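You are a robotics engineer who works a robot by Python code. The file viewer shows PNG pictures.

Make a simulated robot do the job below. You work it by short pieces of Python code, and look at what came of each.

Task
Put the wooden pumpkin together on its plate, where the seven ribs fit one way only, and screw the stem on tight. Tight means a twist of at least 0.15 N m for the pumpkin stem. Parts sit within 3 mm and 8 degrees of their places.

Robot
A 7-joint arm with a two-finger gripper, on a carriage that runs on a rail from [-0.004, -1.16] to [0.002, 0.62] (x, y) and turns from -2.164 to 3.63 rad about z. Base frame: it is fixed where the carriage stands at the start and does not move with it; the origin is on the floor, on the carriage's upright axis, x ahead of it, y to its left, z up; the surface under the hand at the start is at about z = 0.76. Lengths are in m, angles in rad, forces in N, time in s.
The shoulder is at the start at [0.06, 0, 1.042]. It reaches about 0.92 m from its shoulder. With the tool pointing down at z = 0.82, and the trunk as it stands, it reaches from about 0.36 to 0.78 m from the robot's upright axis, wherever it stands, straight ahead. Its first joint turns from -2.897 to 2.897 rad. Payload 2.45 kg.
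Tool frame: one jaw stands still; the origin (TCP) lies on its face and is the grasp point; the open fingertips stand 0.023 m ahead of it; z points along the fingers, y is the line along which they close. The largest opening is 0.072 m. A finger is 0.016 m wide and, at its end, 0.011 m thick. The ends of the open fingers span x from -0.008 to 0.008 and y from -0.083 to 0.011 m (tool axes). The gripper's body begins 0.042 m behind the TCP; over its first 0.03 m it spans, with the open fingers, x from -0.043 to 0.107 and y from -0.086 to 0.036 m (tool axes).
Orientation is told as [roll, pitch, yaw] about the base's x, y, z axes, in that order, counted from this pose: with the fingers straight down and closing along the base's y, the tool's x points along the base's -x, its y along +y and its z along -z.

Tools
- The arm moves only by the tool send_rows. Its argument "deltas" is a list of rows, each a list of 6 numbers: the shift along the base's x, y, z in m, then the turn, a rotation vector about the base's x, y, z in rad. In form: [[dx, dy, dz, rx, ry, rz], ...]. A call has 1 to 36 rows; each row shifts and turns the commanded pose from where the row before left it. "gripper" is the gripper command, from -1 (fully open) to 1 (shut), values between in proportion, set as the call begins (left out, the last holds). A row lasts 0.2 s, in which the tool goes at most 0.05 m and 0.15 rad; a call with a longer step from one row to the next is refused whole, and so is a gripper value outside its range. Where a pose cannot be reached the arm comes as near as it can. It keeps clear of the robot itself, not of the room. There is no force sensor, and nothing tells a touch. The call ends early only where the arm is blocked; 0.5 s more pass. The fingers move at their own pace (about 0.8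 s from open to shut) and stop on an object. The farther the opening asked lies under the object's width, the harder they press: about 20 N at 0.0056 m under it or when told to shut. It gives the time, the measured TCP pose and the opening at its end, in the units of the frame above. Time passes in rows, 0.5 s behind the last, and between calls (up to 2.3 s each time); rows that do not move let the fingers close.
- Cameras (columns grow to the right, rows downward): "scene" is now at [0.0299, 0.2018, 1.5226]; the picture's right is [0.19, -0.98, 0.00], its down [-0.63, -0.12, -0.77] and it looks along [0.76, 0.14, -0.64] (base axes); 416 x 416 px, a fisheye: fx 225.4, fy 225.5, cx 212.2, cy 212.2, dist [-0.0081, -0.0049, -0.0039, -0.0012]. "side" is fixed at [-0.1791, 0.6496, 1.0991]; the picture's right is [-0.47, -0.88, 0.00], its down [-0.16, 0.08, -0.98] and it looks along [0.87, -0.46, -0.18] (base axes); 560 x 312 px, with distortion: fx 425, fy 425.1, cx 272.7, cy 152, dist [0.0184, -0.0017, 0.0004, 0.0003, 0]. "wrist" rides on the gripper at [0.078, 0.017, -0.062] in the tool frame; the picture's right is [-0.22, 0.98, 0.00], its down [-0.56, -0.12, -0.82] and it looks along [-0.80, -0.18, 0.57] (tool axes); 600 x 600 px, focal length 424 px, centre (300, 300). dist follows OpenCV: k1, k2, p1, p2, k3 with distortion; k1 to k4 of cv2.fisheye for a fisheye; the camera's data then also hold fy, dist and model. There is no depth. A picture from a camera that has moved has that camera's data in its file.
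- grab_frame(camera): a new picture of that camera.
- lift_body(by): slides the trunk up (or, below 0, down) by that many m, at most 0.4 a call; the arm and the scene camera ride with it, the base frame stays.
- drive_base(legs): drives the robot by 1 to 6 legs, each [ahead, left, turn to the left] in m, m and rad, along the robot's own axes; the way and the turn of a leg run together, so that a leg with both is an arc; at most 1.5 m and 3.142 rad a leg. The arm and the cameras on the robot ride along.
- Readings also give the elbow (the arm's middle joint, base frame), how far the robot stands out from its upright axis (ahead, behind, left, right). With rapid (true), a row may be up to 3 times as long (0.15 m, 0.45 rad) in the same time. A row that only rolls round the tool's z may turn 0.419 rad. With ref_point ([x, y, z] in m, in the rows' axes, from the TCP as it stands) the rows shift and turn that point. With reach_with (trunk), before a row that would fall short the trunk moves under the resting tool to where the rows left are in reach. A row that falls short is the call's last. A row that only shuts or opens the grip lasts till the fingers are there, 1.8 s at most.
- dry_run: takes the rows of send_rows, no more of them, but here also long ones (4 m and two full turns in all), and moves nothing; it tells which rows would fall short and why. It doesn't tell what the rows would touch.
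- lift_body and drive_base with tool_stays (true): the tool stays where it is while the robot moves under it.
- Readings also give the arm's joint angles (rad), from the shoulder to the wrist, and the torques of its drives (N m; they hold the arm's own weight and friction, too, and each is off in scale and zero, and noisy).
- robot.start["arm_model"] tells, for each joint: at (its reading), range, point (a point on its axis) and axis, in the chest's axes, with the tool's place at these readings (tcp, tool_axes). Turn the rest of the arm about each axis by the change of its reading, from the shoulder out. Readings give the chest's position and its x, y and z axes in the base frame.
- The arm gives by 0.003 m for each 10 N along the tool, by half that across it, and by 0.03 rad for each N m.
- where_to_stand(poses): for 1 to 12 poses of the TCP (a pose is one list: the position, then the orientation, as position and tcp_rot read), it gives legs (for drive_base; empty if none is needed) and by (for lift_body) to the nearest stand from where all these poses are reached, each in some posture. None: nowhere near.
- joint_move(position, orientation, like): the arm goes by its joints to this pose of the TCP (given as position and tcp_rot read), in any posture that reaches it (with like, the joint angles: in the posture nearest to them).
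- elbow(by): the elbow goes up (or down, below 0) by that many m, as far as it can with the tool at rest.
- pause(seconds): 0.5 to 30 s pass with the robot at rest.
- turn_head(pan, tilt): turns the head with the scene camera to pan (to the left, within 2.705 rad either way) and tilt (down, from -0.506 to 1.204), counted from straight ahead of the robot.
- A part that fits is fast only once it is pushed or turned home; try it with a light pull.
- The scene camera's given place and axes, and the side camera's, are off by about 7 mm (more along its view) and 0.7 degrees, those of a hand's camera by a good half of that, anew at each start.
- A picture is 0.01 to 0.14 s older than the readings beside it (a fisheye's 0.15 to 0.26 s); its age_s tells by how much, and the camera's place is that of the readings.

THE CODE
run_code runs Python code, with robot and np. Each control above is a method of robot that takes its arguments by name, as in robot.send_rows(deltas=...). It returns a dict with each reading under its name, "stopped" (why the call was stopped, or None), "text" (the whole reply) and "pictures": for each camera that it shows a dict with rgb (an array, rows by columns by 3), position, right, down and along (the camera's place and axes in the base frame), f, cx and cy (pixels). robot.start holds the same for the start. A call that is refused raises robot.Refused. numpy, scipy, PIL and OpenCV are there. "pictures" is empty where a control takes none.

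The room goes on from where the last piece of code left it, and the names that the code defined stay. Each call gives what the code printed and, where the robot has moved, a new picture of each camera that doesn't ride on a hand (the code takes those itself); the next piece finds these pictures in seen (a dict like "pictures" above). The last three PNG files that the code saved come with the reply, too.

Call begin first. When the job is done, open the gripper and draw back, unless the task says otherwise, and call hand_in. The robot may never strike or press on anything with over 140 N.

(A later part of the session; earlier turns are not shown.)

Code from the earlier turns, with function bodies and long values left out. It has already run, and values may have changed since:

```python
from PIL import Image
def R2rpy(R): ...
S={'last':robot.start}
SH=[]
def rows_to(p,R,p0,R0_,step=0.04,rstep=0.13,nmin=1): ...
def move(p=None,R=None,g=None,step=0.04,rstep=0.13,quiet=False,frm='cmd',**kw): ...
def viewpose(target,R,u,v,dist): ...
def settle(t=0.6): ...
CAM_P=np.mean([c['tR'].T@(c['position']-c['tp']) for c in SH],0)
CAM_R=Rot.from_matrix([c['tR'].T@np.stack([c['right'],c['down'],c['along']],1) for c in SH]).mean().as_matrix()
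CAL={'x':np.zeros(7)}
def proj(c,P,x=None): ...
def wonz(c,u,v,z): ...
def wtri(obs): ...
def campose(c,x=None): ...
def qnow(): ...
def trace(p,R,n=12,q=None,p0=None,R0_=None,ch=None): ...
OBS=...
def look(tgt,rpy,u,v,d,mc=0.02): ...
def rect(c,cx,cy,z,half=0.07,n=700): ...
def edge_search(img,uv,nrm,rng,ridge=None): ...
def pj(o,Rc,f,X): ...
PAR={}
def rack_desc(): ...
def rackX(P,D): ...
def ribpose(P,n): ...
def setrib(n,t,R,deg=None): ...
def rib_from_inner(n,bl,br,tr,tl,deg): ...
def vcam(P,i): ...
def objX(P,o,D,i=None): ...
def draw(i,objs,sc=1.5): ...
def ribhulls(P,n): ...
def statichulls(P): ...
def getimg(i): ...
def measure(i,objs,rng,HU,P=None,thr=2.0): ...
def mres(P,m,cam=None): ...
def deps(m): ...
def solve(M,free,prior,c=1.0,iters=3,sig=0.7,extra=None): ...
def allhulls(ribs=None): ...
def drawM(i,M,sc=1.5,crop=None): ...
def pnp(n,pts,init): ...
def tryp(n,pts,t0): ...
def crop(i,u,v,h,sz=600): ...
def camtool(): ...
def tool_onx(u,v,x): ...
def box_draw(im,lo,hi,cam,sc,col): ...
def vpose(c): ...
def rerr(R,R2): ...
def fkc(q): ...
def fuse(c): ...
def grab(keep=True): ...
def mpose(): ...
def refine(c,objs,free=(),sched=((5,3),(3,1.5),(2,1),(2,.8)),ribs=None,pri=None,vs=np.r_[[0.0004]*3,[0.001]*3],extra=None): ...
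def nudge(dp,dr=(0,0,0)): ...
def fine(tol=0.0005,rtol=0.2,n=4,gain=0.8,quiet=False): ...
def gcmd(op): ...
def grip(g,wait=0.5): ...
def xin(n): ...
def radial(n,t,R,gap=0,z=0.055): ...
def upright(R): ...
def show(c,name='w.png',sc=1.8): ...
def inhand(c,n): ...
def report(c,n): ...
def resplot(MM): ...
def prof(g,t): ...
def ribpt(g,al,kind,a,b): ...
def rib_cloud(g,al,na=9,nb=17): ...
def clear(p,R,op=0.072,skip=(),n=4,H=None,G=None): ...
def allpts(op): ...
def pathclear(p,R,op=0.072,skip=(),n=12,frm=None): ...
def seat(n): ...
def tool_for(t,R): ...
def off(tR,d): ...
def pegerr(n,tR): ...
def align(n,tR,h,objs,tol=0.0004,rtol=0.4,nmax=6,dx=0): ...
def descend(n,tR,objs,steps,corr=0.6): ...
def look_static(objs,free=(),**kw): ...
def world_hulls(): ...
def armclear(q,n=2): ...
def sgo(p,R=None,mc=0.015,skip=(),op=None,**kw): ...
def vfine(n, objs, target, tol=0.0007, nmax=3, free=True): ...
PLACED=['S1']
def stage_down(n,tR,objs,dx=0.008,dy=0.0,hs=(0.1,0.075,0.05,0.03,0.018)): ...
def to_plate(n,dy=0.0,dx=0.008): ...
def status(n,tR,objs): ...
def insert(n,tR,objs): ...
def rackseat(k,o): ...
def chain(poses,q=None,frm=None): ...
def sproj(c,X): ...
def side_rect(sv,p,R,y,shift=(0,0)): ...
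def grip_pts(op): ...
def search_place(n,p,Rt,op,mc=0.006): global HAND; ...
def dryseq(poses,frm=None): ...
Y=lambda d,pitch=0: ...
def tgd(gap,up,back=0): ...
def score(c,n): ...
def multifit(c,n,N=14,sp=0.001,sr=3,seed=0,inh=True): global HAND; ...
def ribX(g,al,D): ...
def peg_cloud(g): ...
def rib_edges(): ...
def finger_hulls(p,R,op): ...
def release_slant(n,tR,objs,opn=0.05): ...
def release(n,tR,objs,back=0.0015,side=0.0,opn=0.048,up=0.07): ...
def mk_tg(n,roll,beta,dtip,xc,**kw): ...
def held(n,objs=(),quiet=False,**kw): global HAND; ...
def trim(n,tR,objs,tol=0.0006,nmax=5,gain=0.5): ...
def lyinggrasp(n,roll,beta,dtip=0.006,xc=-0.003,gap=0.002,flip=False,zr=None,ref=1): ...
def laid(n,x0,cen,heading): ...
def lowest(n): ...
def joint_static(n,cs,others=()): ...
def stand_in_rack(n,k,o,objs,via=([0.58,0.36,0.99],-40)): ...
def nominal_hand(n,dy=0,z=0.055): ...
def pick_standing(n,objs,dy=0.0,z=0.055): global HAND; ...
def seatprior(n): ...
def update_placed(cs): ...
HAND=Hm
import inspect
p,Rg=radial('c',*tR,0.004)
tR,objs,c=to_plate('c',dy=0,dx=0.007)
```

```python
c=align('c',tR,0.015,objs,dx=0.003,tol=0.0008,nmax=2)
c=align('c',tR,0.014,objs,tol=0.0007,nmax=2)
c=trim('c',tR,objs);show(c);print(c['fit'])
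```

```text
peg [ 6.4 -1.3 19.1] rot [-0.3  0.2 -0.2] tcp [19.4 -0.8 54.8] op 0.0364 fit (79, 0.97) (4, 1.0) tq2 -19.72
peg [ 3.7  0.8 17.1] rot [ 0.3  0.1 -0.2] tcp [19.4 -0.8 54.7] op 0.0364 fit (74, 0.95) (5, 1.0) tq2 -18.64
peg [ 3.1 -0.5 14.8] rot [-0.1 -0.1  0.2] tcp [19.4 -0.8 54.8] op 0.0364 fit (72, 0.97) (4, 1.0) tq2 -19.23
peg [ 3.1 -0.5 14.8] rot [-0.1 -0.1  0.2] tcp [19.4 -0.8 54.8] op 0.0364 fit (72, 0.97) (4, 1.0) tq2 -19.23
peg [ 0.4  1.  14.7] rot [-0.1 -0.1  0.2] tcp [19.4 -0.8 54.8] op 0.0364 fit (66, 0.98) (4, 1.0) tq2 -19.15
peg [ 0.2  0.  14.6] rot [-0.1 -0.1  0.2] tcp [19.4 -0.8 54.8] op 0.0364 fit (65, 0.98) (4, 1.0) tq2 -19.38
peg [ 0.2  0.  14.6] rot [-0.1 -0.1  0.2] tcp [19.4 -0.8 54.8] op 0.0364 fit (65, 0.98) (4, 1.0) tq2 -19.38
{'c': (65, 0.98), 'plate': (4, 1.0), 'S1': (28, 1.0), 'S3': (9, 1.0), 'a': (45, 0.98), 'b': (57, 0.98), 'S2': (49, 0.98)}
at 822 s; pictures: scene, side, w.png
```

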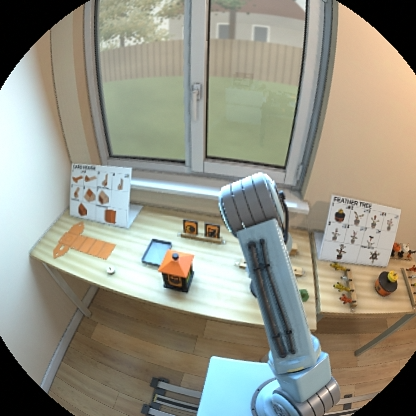

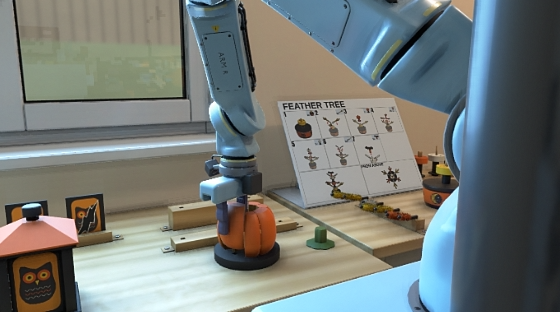

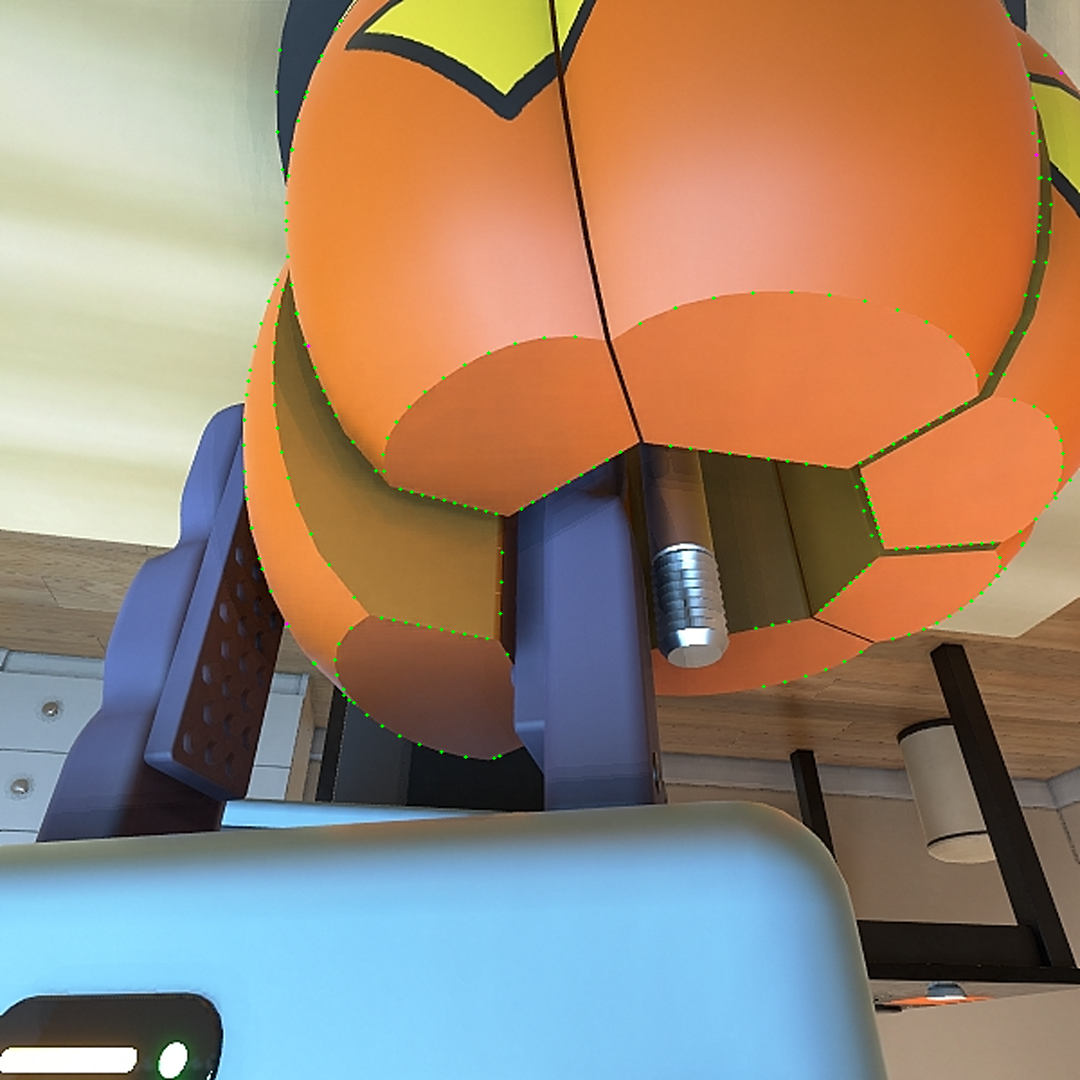

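```python
ok,c=insert('c',tR,objs);print(ok);show(c)
```

```text
peg [ 0.4  1.  12.4] rot [-0.1 -0.1  0.2] tcp [19.4 -0.8 54.8] op 0.0364 fit (63, 0.98) (3, 1.0) tq2 -19.48
peg [0.6 0.8 9.5] rot [-0.  -0.1  0.3] tcp [19.4 -0.8 54.7] op 0.0364 fit (60, 0.98) (4, 1.0) tq2 -19.44
peg [0.2 0.2 7.7] rot [-0.1 -0.1  0.2] tcp [19.4 -0.8 54.8] op 0.0364 fit (57, 0.98) (5, 1.0) tq2 -20.18
peg [0.3 0.2 4.9] rot [-0.1 -0.1  0.2] tcp [19.4 -0.8 54.8] op 0.0364 fit (55, 0.98) (5, 1.0) tq2 -20.45
peg [0.4 0.3 1.5] rot [-0.  -0.1  0.2] tcp [19.4 -0.8 54.7] op 0.0364 fit (49, 0.98) (5, 0.8) tq2 -19.09
peg [ 0.2 -0.   0.4] rot [-0.1 -0.1  0.2] tcp [19.4 -0.8 54.8] op 0.0364 fit (35, 0.97) (5, 1.0) tq2 -20.1
True
at 828 s; pictures: scene, side, w.png
```

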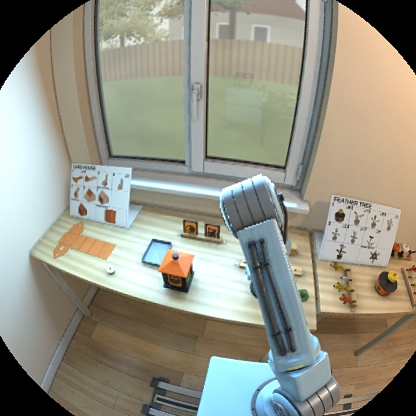

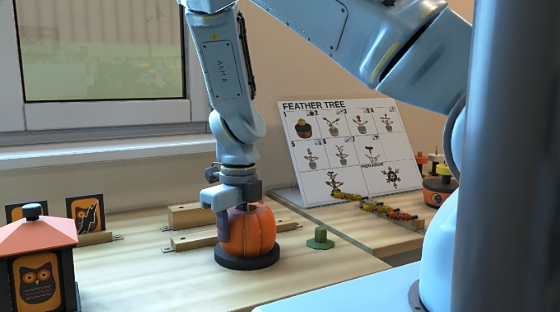

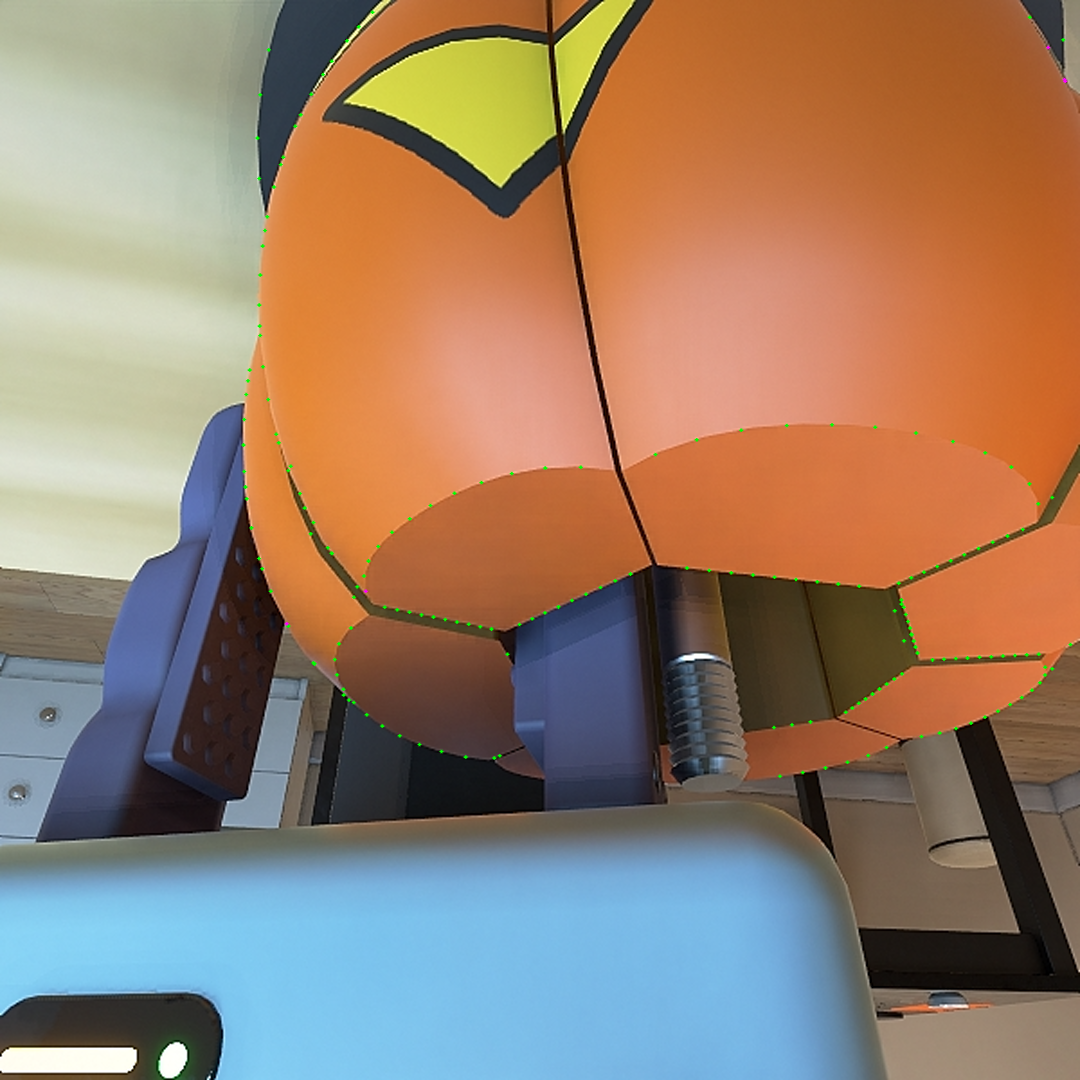

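```python
n='c'
grip(gcmd(0.05));S['held']=None;S['H0']=None
def relstat():
    c=look_static([n]+objs,[n]);p,R=vpose(c);l=tR[1].T@(p-tR[0]);e,er=pegerr(n,tR)
    print('gap',round(1000*(xin(n)-l[0]),2),'side',round(l[1]*1000,2),'z',round(l[2]*1000,1),'peg err',np.round(e*1000,2),np.round(np.degrees(er),2),c['fit'].get(n))
    return c,xin(n)-l[0],l,e
c,gap,l,e=relstat()
for k in range(9):
    dx=-(0.0005-gap)*0.6 if abs(0.0005-gap)>0.0003 else 0
    dz=0 if k==0 else (0.004 if k<4 else 0.008)
    nudge(tR[1]@np.array([dx,0,dz]))
    c,gap,l,e=relstat()
    if e[2]>0.002: print('rib lifted');break
S['cmd']=vpose(c);show(c)
```

```text
opening 0.0495
gap -0.32 side -0.69 z 55.1 peg err [ 0.92  0.57 -0.14] [ 0.11 -0.2   0.09] (35, 1.0)
gap -0.3 side -0.64 z 53.6 peg err [ 0.17  0.15 -0.07] [ 0.03 -0.27  2.25] (31, 0.97)
gap 0.47 side -0.96 z 57.6 peg err [ 1.61  1.05 -0.66] [ 0.13 -0.56 -0.05] (36, 1.0)
gap 0.66 side -0.41 z 62.0 peg err [ 0.62  0.14 -0.09] [-0.02 -0.22 -0.04] (37, 0.97)
gap 0.89 side -1.43 z 66.1 peg err [-0.33 -0.35  0.7 ] [ 0.12 -0.07  1.42] (41, 0.9)
gap -1.06 side -1.68 z 74.3 peg err [ 0.55  0.38 -0.01] [-0.05  0.62 -0.25] (56, 1.0)
gap 0.09 side -1.58 z 81.7 peg err [-0.64 -0.28  0.31] [ 0.27  0.26 -0.36] (37, 0.95)
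gap 0.14 side -1.69 z 89.2 peg err [ 0.11  0.35 -0.11] [ 0.17 -0.14 -0.38] (38, 0.97)
gap 1.51 side -1.15 z 97.6 peg err [-0.31 -0.21  0.06] [-0.07  0.08 -0.45] (44, 0.95)
gap 1.51 side -1.28 z 106.1 peg err [-0.97 -1.1   0.48] [-0.44  0.42 -0.66] (48, 0.98)
at 838 s; pictures: scene, side, w.png
```

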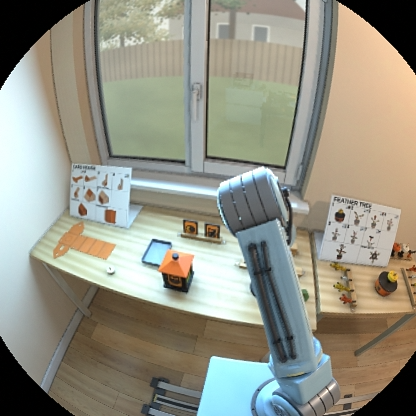

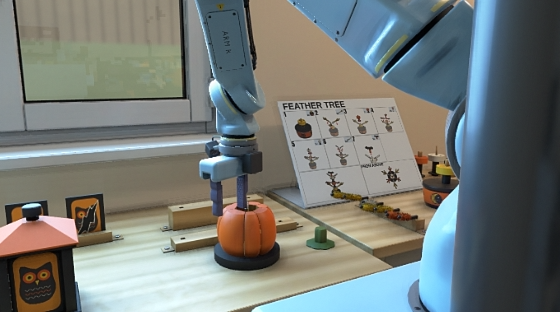

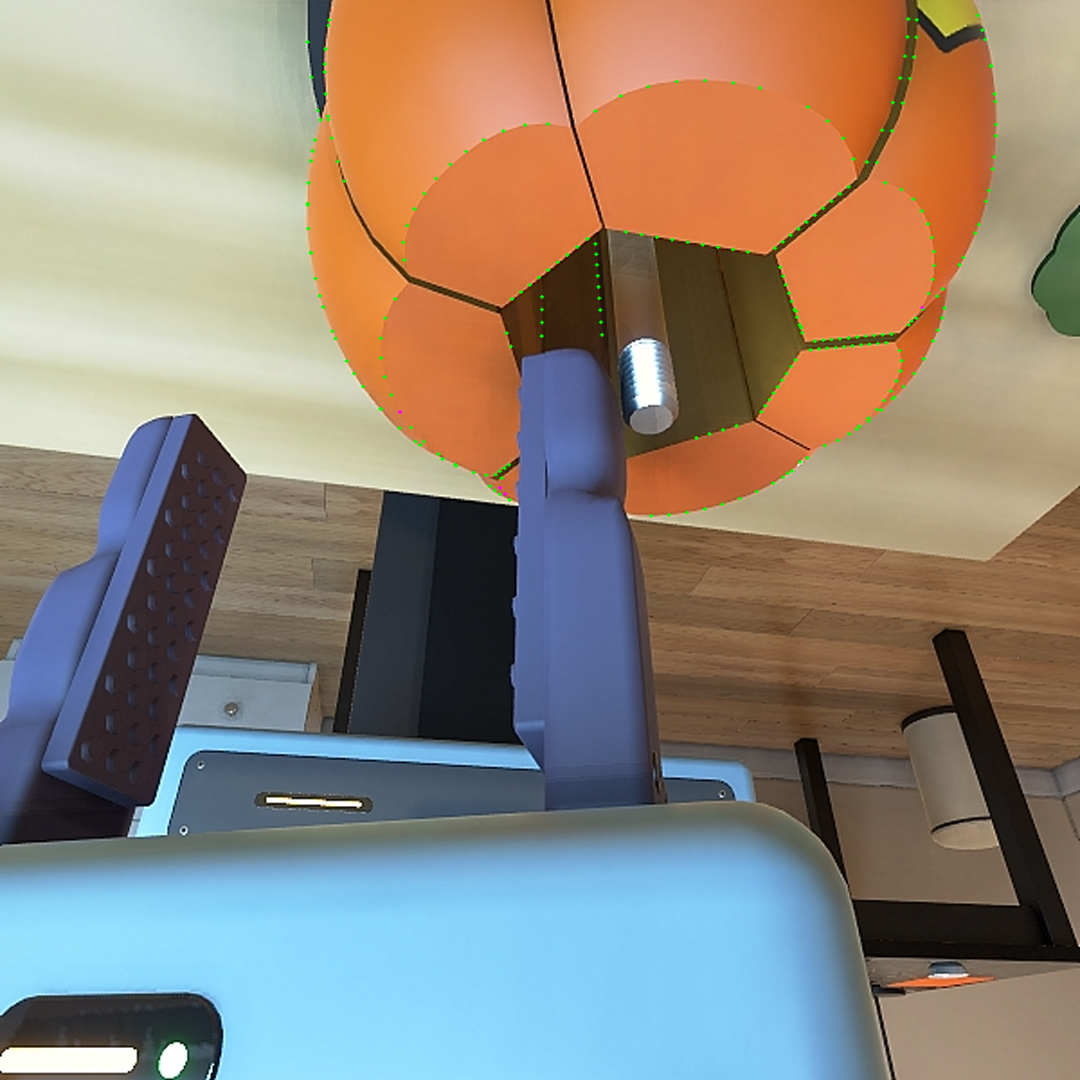

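```python
move(S['cmd'][0]+[0,0,0.02],step=0.005,quiet=True);move(S['cmd'][0]+[0,0,0.04],step=0.015,quiet=True);settle()
PLACED.append('c')
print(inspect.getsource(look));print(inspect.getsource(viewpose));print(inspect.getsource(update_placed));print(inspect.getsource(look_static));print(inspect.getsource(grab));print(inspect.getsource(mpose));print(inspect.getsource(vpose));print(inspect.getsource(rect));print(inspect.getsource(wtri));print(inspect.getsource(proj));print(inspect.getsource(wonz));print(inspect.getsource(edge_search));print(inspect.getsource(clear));print(OBS)
```

```text
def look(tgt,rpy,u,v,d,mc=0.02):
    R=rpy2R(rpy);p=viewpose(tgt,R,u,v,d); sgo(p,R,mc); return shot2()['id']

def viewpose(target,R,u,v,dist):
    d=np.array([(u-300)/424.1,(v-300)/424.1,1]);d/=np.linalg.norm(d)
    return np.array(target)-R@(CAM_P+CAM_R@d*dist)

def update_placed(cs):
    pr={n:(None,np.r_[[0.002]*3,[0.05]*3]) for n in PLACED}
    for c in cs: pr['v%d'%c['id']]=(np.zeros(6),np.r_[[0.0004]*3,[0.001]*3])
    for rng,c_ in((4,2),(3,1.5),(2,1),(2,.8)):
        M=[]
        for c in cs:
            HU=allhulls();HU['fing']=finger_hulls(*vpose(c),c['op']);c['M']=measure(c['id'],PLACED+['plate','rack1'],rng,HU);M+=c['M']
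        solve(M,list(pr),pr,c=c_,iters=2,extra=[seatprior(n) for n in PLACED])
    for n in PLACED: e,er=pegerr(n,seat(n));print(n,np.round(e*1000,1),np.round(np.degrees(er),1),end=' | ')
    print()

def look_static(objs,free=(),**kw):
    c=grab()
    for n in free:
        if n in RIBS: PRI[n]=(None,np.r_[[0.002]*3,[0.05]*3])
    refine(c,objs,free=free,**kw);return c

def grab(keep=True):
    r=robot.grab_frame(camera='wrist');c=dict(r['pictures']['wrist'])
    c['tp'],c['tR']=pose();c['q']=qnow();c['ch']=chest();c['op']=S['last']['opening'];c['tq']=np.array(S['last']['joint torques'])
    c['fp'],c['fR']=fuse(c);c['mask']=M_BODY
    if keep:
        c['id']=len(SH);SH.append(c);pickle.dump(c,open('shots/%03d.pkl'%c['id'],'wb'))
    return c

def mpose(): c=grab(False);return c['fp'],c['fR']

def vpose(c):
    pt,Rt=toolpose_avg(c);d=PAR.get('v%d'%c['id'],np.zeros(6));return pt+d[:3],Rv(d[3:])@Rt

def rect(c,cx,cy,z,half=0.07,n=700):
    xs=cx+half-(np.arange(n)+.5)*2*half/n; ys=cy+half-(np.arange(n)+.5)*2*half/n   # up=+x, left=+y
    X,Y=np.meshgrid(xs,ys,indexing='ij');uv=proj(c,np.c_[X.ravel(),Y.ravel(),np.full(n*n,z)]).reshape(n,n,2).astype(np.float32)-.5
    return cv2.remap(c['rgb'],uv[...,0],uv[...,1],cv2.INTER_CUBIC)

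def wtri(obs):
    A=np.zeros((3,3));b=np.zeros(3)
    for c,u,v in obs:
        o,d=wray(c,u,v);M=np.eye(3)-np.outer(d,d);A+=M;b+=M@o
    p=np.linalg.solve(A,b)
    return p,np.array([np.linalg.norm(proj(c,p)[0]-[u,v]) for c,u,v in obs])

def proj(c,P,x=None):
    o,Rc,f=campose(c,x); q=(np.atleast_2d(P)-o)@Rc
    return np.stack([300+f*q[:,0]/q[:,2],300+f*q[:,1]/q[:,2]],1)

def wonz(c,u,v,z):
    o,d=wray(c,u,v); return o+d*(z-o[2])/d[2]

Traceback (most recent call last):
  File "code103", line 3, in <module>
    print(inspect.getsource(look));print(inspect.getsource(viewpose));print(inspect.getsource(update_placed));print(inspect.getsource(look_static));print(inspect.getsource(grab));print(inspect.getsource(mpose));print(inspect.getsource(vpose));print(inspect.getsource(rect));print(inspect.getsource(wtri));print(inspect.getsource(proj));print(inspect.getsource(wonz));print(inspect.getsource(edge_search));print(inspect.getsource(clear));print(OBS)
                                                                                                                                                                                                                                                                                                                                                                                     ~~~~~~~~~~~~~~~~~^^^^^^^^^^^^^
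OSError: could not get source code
at 841 s; pictures: scene, side
```

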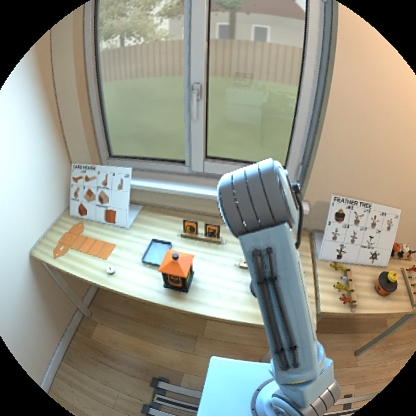

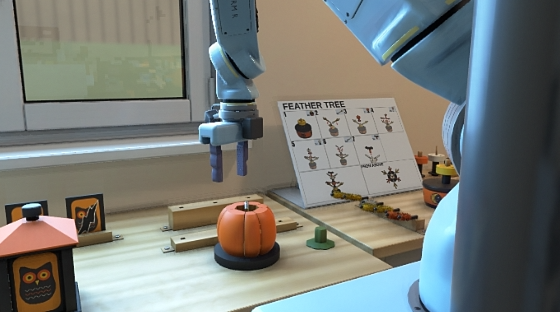

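```python
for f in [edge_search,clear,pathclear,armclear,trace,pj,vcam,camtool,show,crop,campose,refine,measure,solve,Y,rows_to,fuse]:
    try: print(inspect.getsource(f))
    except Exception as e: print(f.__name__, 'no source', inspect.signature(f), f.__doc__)
print(OBS);print(S['cmd'],qnow());print(PAR['cam'],CAM_P,CAM_R)
```

```text
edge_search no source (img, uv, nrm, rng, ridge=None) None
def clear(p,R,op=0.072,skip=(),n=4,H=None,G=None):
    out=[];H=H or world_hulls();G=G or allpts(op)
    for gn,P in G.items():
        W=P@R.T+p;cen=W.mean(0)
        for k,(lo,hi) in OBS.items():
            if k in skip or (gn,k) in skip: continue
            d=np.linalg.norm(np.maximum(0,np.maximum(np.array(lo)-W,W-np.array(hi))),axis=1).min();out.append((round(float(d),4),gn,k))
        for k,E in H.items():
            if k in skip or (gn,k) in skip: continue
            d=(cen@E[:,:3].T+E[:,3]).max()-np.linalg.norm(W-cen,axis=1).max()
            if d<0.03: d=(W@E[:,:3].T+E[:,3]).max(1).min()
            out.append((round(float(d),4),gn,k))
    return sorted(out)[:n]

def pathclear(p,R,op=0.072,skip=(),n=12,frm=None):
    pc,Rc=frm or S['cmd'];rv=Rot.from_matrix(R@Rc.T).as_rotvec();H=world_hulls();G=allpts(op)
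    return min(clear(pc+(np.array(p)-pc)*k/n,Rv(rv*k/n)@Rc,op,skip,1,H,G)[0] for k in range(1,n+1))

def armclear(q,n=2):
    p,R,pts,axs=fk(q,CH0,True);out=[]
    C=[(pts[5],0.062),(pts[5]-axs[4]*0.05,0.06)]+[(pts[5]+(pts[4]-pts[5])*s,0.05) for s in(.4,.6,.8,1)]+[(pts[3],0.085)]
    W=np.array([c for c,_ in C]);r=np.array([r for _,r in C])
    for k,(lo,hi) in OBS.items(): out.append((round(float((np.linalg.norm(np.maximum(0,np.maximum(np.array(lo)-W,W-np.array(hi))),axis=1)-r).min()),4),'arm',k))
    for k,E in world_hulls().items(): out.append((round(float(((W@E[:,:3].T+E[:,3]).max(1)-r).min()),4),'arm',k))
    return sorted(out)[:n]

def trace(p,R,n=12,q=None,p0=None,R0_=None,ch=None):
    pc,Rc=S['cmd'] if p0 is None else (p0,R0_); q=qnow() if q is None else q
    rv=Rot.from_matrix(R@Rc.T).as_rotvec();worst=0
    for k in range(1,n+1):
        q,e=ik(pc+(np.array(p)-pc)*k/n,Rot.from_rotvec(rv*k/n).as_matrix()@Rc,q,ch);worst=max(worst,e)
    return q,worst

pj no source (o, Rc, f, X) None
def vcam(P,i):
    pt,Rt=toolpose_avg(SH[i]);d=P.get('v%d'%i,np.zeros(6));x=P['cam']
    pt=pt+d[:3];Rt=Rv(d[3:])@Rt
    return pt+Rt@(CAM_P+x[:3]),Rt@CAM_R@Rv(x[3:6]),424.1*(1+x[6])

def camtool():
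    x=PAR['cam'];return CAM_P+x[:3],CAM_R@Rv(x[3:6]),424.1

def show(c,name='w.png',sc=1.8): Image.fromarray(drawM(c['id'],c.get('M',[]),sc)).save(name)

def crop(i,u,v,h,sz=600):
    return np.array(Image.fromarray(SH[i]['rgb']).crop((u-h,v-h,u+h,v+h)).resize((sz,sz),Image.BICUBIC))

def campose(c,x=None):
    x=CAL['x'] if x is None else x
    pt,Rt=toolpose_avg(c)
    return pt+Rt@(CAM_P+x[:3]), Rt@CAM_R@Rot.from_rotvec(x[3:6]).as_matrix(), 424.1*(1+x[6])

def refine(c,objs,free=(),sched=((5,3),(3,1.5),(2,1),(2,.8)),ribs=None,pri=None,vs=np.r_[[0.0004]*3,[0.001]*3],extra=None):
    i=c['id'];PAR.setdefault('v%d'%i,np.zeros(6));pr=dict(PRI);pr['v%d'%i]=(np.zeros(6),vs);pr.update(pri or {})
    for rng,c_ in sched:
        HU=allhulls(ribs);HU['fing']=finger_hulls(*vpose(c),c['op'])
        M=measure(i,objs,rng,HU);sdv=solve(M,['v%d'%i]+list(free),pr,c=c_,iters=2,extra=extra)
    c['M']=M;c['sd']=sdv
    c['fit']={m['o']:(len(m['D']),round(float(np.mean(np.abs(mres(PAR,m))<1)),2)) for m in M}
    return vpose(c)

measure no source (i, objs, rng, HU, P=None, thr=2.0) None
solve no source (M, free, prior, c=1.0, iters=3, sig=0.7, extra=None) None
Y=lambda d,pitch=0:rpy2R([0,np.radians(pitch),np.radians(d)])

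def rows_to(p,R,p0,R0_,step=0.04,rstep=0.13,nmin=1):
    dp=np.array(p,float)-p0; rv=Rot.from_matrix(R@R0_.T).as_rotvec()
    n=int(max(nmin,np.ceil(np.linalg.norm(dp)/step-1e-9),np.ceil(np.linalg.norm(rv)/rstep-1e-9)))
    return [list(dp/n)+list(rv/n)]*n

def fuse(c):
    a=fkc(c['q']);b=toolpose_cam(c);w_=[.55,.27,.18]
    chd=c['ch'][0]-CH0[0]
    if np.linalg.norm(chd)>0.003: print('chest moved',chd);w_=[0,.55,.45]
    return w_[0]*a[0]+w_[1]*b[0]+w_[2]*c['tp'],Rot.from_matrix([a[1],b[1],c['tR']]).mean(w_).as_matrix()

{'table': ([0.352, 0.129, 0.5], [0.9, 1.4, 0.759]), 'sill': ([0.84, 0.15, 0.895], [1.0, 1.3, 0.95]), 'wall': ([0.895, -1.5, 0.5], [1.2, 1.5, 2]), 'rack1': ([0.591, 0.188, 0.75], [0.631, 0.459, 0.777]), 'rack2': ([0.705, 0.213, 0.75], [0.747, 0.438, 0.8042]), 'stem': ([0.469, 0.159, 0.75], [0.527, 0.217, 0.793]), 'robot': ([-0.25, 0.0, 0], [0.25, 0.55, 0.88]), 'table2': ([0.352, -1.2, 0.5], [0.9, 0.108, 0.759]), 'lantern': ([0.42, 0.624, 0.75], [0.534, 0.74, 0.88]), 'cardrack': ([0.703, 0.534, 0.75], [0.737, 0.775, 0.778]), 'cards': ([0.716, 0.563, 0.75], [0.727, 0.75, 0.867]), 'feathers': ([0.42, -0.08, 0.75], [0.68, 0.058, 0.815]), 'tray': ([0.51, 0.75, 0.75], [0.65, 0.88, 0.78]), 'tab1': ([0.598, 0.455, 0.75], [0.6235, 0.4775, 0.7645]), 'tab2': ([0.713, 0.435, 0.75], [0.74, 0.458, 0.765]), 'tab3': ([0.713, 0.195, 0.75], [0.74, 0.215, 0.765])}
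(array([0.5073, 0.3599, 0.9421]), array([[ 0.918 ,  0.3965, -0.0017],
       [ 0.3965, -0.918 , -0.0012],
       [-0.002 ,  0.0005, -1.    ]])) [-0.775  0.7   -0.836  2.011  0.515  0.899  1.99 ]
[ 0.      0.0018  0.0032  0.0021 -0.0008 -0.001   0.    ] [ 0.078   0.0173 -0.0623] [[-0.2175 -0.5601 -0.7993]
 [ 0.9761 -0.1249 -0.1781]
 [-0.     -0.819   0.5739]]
at 841 s; pictures: none, as the robot has not moved
```

```python
STEM0=np.array([0.4976,0.1877,0.775])
def view(tgt,R,u,v,d,mc=0.02,safe=None):
    p=viewpose(tgt,R,u,v,d)
    sgo(p,R,mc,step=0.03,rstep=0.12);return grab()
for yaw,pitch,u,v,d in [(-150,0,430,130,0.2),(-150,0,430,130,0.16),(-90,0,430,110,0.2),(-90,-30,430,130,0.15),(-90,30,430,130,0.15),(-30,0,430,130,0.16),(0,0,430,130,0.16)]:
    R=Y(yaw,pitch);p=viewpose(STEM0,R,u,v,d);print(yaw,pitch,np.round(p,3),np.round((R@CAM_R)[:,2],2),clear(p,R,0.05,n=2),trace(p,R))
```

```text
-150 0 [0.505 0.247 0.874] [-0.78 -0.25 -0.57] [(0.0058, 'mov', 'S3'), (0.0128, 'mov', 'S1')] (array([-0.4068,  0.78  , -0.6499,  2.0672,  0.6942,  0.6849,  1.5853]), np.float64(4.1835777764872975e-07))
-150 0 [0.489 0.231 0.842] [-0.78 -0.25 -0.57] [(0.0183, 'mov', 'S3'), (0.0255, 'fix', 'stem')] (array([-0.312 ,  0.8142, -0.5639,  2.1188,  0.8261,  0.5681,  1.4747]), np.float64(8.605860211001002e-07))
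-90 0 [0.449 0.218 0.878] [-0.18 -0.8  -0.57] [(0.036, 'cam', 'rod'), (0.0479, 'cam', 'c')] (array([-0.0987,  0.6215, -0.3253,  2.245 ,  0.4662,  0.4077,  0.7689]), np.float64(1.1847820514014988e-06))
-90 -30 [0.457 0.224 0.822] [-0.18 -0.98 -0.1 ] [(-0.0162, 'cam', 'S3'), (-0.0101, 'cam', 'd')] (array([-0.6363,  0.972 , -0.7057,  2.2099,  0.2008,  0.2283,  1.4283]), np.float64(3.0454797334378656e-06))
-90 30 [0.457 0.165 0.83 ] [-0.18 -0.41 -0.9 ] [(0.0127, 'fix', 'stem'), (0.0467, 'fix', 'table')] (array([ 0.4124,  0.8294, -0.0914,  2.0565,  0.6462,  0.8422,  0.0848]), np.float64(9.9133072091256e-06))
-30 0 [0.465 0.158 0.842] [ 0.6  -0.55 -0.57] [(0.0255, 'fix', 'stem'), (0.043, 'mov', 'feathers')] (array([ 0.2537,  0.7175, -0.0538,  2.1499,  0.0489,  0.3204,  0.0349]), np.float64(4.726210310631036e-06))
0 0 [0.484 0.146 0.842] [ 0.8  -0.18 -0.57] [(0.0256, 'fix', 'stem'), (0.0267, 'mov', 'feathers')] (array([ 0.341 ,  0.7402,  0.0392,  2.075 , -0.1779,  0.3792, -0.319 ]), np.float64(5.03733971908499e-06))
at 841 s; pictures: none, as the robot has not moved
```

```python
VS=[]
c=grab();VS.append(c)
sgo([0.50,0.24,0.94],Y(-150));VS.append(grab())
sgo([0.47,0.21,0.92],Y(-120));VS.append(grab())
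VS.append(view(STEM0,Y(-90),430,120,0.19))
VS.append(view(STEM0,Y(-90,35),430,130,0.16))
VS.append(view(STEM0,Y(-30,0),430,130,0.17))
ims=[]
for c in VS[2:]:
    u,v=proj(c,STEM0)[0];print(c['id'],u,v);ims.append(crop(c['id'],int(u),int(v),110,660))
Image.fromarray(np.vstack([np.hstack(ims[:2]),np.hstack(ims[2:])])).save('a.png')
Image.fromarray(np.hstack([VS[0]['rgb'],VS[1]['rgb']])).save('b.png')
```

```text
at [0.501  0.239  0.9424] err [ 1.  -1.   2.4] [-0.08 -0.06  0.27] clear (0.0454, 'mov', 'rod') q [-0.48  0.66 -0.78  2.05  0.48  0.84  1.65]
at [0.4683 0.2097 0.9207] err [-1.7 -0.3  0.7] [-0.07 -0.2   0.36] clear (0.0421, 'mov', 'rod') q [-0.28  0.59 -0.59  2.16  0.46  0.64  1.16]
at [0.4516 0.2147 0.8678] err [ 0.6 -0.8  0. ] [-0.26  0.12  0.37] clear (0.0301, 'cam', 'rod') q [-0.08  0.65 -0.32  2.23  0.48  0.39  0.75]
at [0.4549 0.1598 0.8373] err [-0.9 -0.9  0. ] [-0.27 -0.03  0.36] clear (0.021, 'fix', 'stem') q [0.59 0.83 0.09 2.03 0.48 0.86 0.19]
at [0.4591 0.1601 0.8495] err [-0.1  0.2 -0.1] [0.07 0.06 0.41] clear (0.022, 'fix', 'stem') q [ 0.25  0.69 -0.06  2.16  0.06  0.34  0.  ]
373 380.84720619321513 11.659624802720657
374 425.5962127289958 124.97196985145462
375 429.5491572667325 134.40026843217277
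376 425.8799360898405 139.3740719877393
at 852 s; pictures: scene, side, a.png, b.png
```

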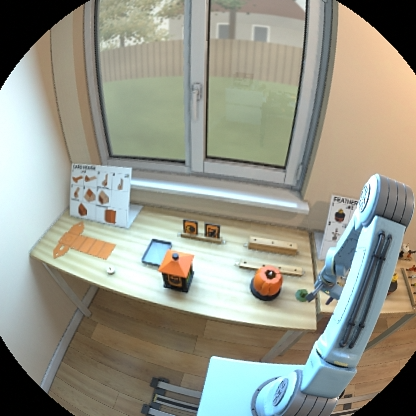

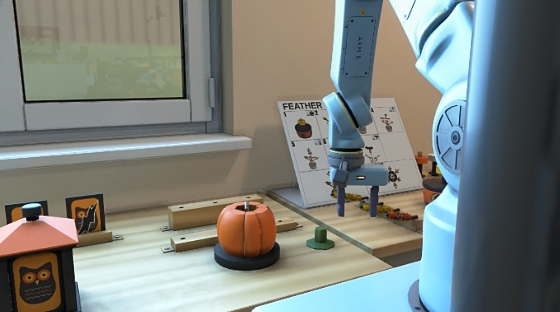

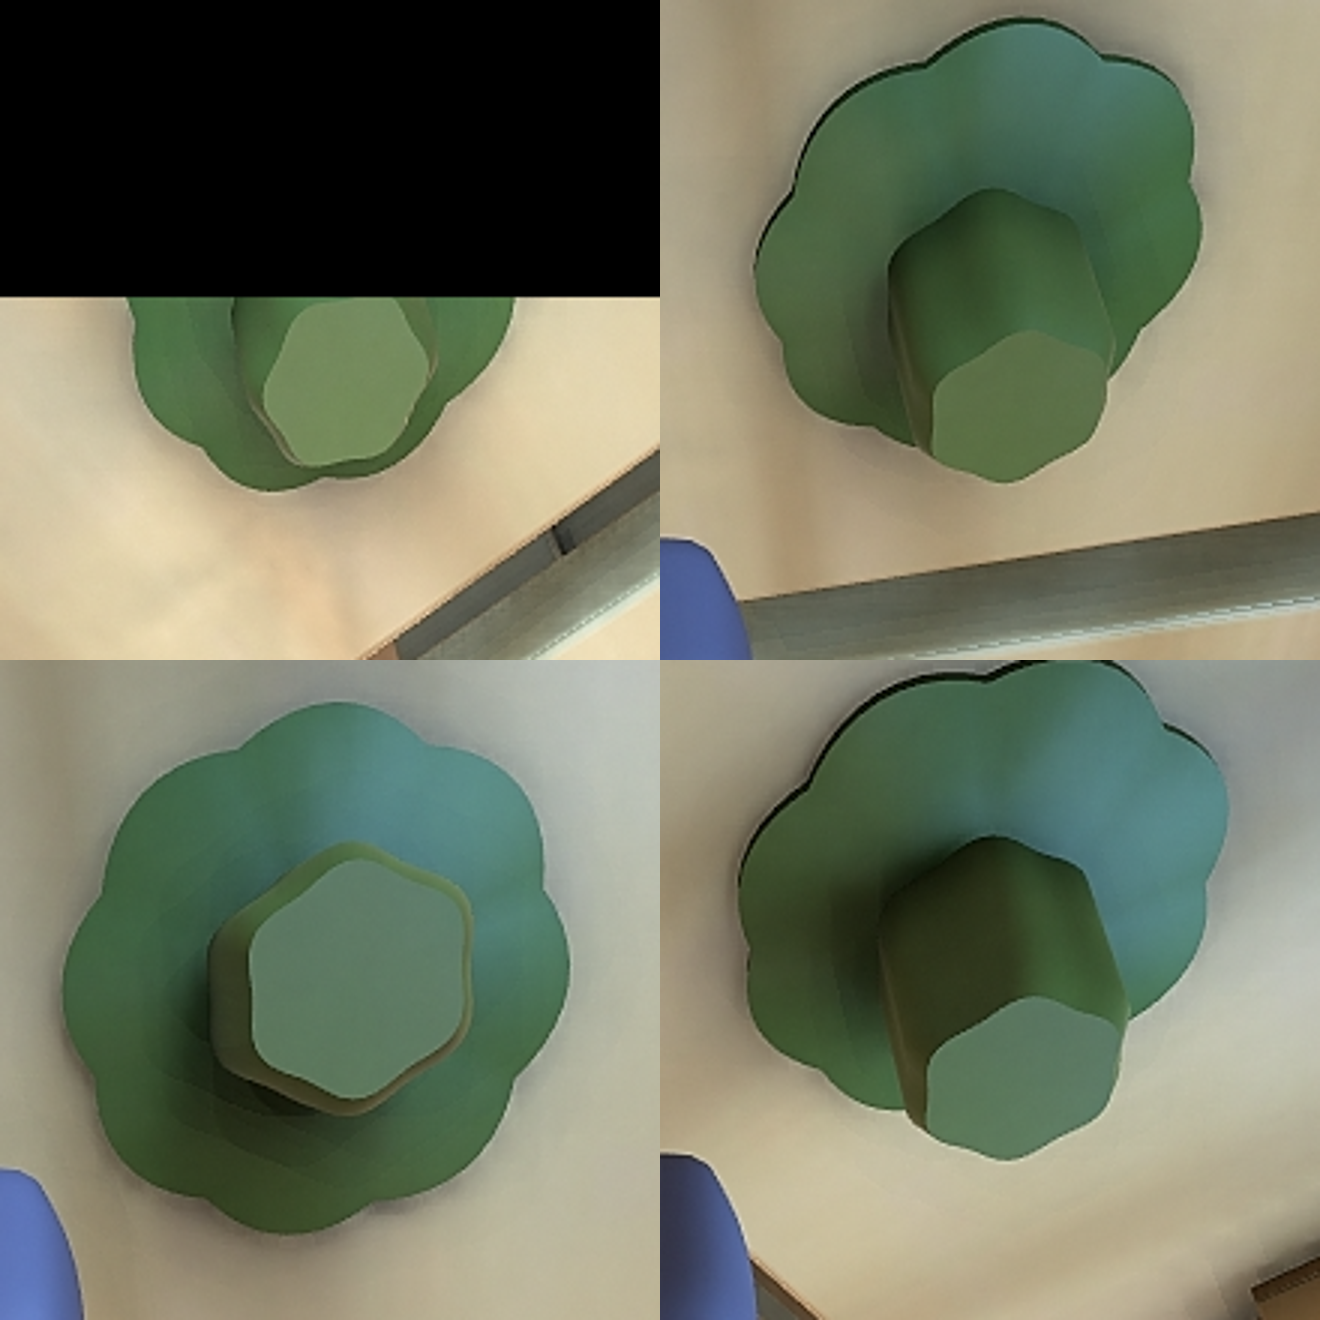

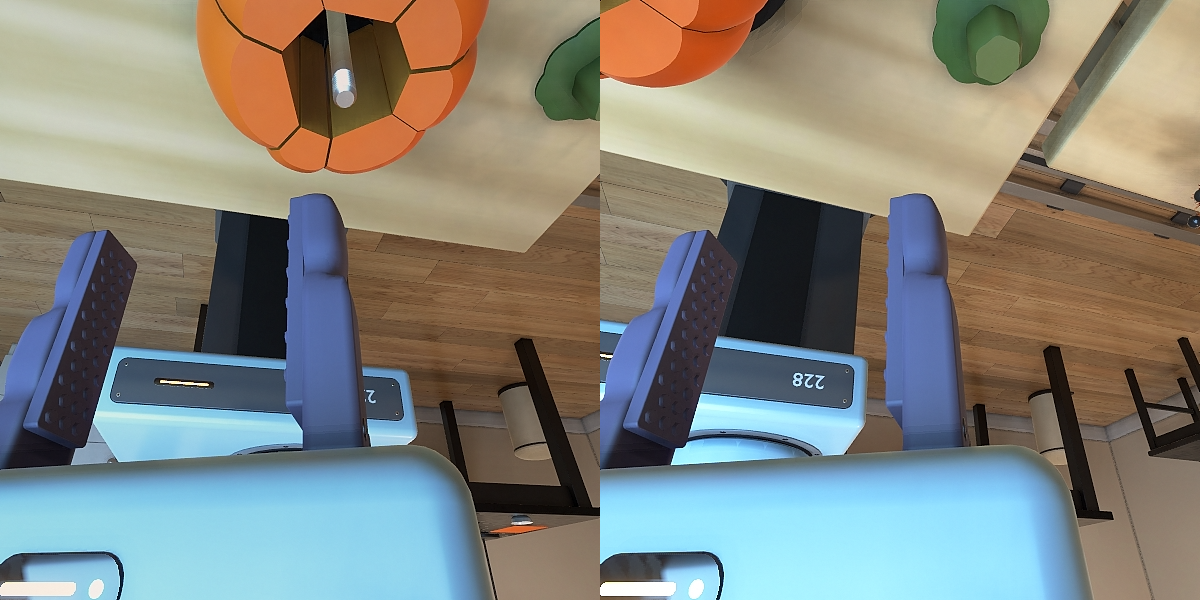

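```python
CAL['x']=PAR['cam'].copy()
P,res=wtri([(SH[374],435,149.3),(SH[375],438.7,130),(SH[376],436,168.3),(SH[373],380-110+346/3,11-110+381/3)]);print(P,res)
ims=[rect(SH[i],P[0],P[1],P[2],0.035,500) for i in (374,375,376)]
ims2=[rect(SH[i],P[0],P[1],0.761,0.035,500) for i in (374,375,376)]
Image.fromarray(np.vstack([np.hstack(ims),np.hstack(ims2)])).save('a.png')
Image.fromarray(seen['side']['rgb'][205:265,290:350]).resize((900,900),Image.BICUBIC).save('b.png')
import dis
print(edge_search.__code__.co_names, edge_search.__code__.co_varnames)
o=edge_search(SH[375]['rgb'],np.array([[402.,130],[475,130]]),np.array([[1.,0],[1,0]]),3);print(o)
```

```text
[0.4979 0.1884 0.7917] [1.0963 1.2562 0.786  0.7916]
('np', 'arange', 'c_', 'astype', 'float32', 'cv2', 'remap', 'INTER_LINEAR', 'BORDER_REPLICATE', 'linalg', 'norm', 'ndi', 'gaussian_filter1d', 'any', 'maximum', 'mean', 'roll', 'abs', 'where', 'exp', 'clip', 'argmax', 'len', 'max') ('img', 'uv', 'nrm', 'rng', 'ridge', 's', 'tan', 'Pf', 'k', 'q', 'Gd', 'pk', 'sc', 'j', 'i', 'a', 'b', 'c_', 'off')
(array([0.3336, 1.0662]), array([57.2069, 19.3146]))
at 852 s; pictures: a.png, b.png
```

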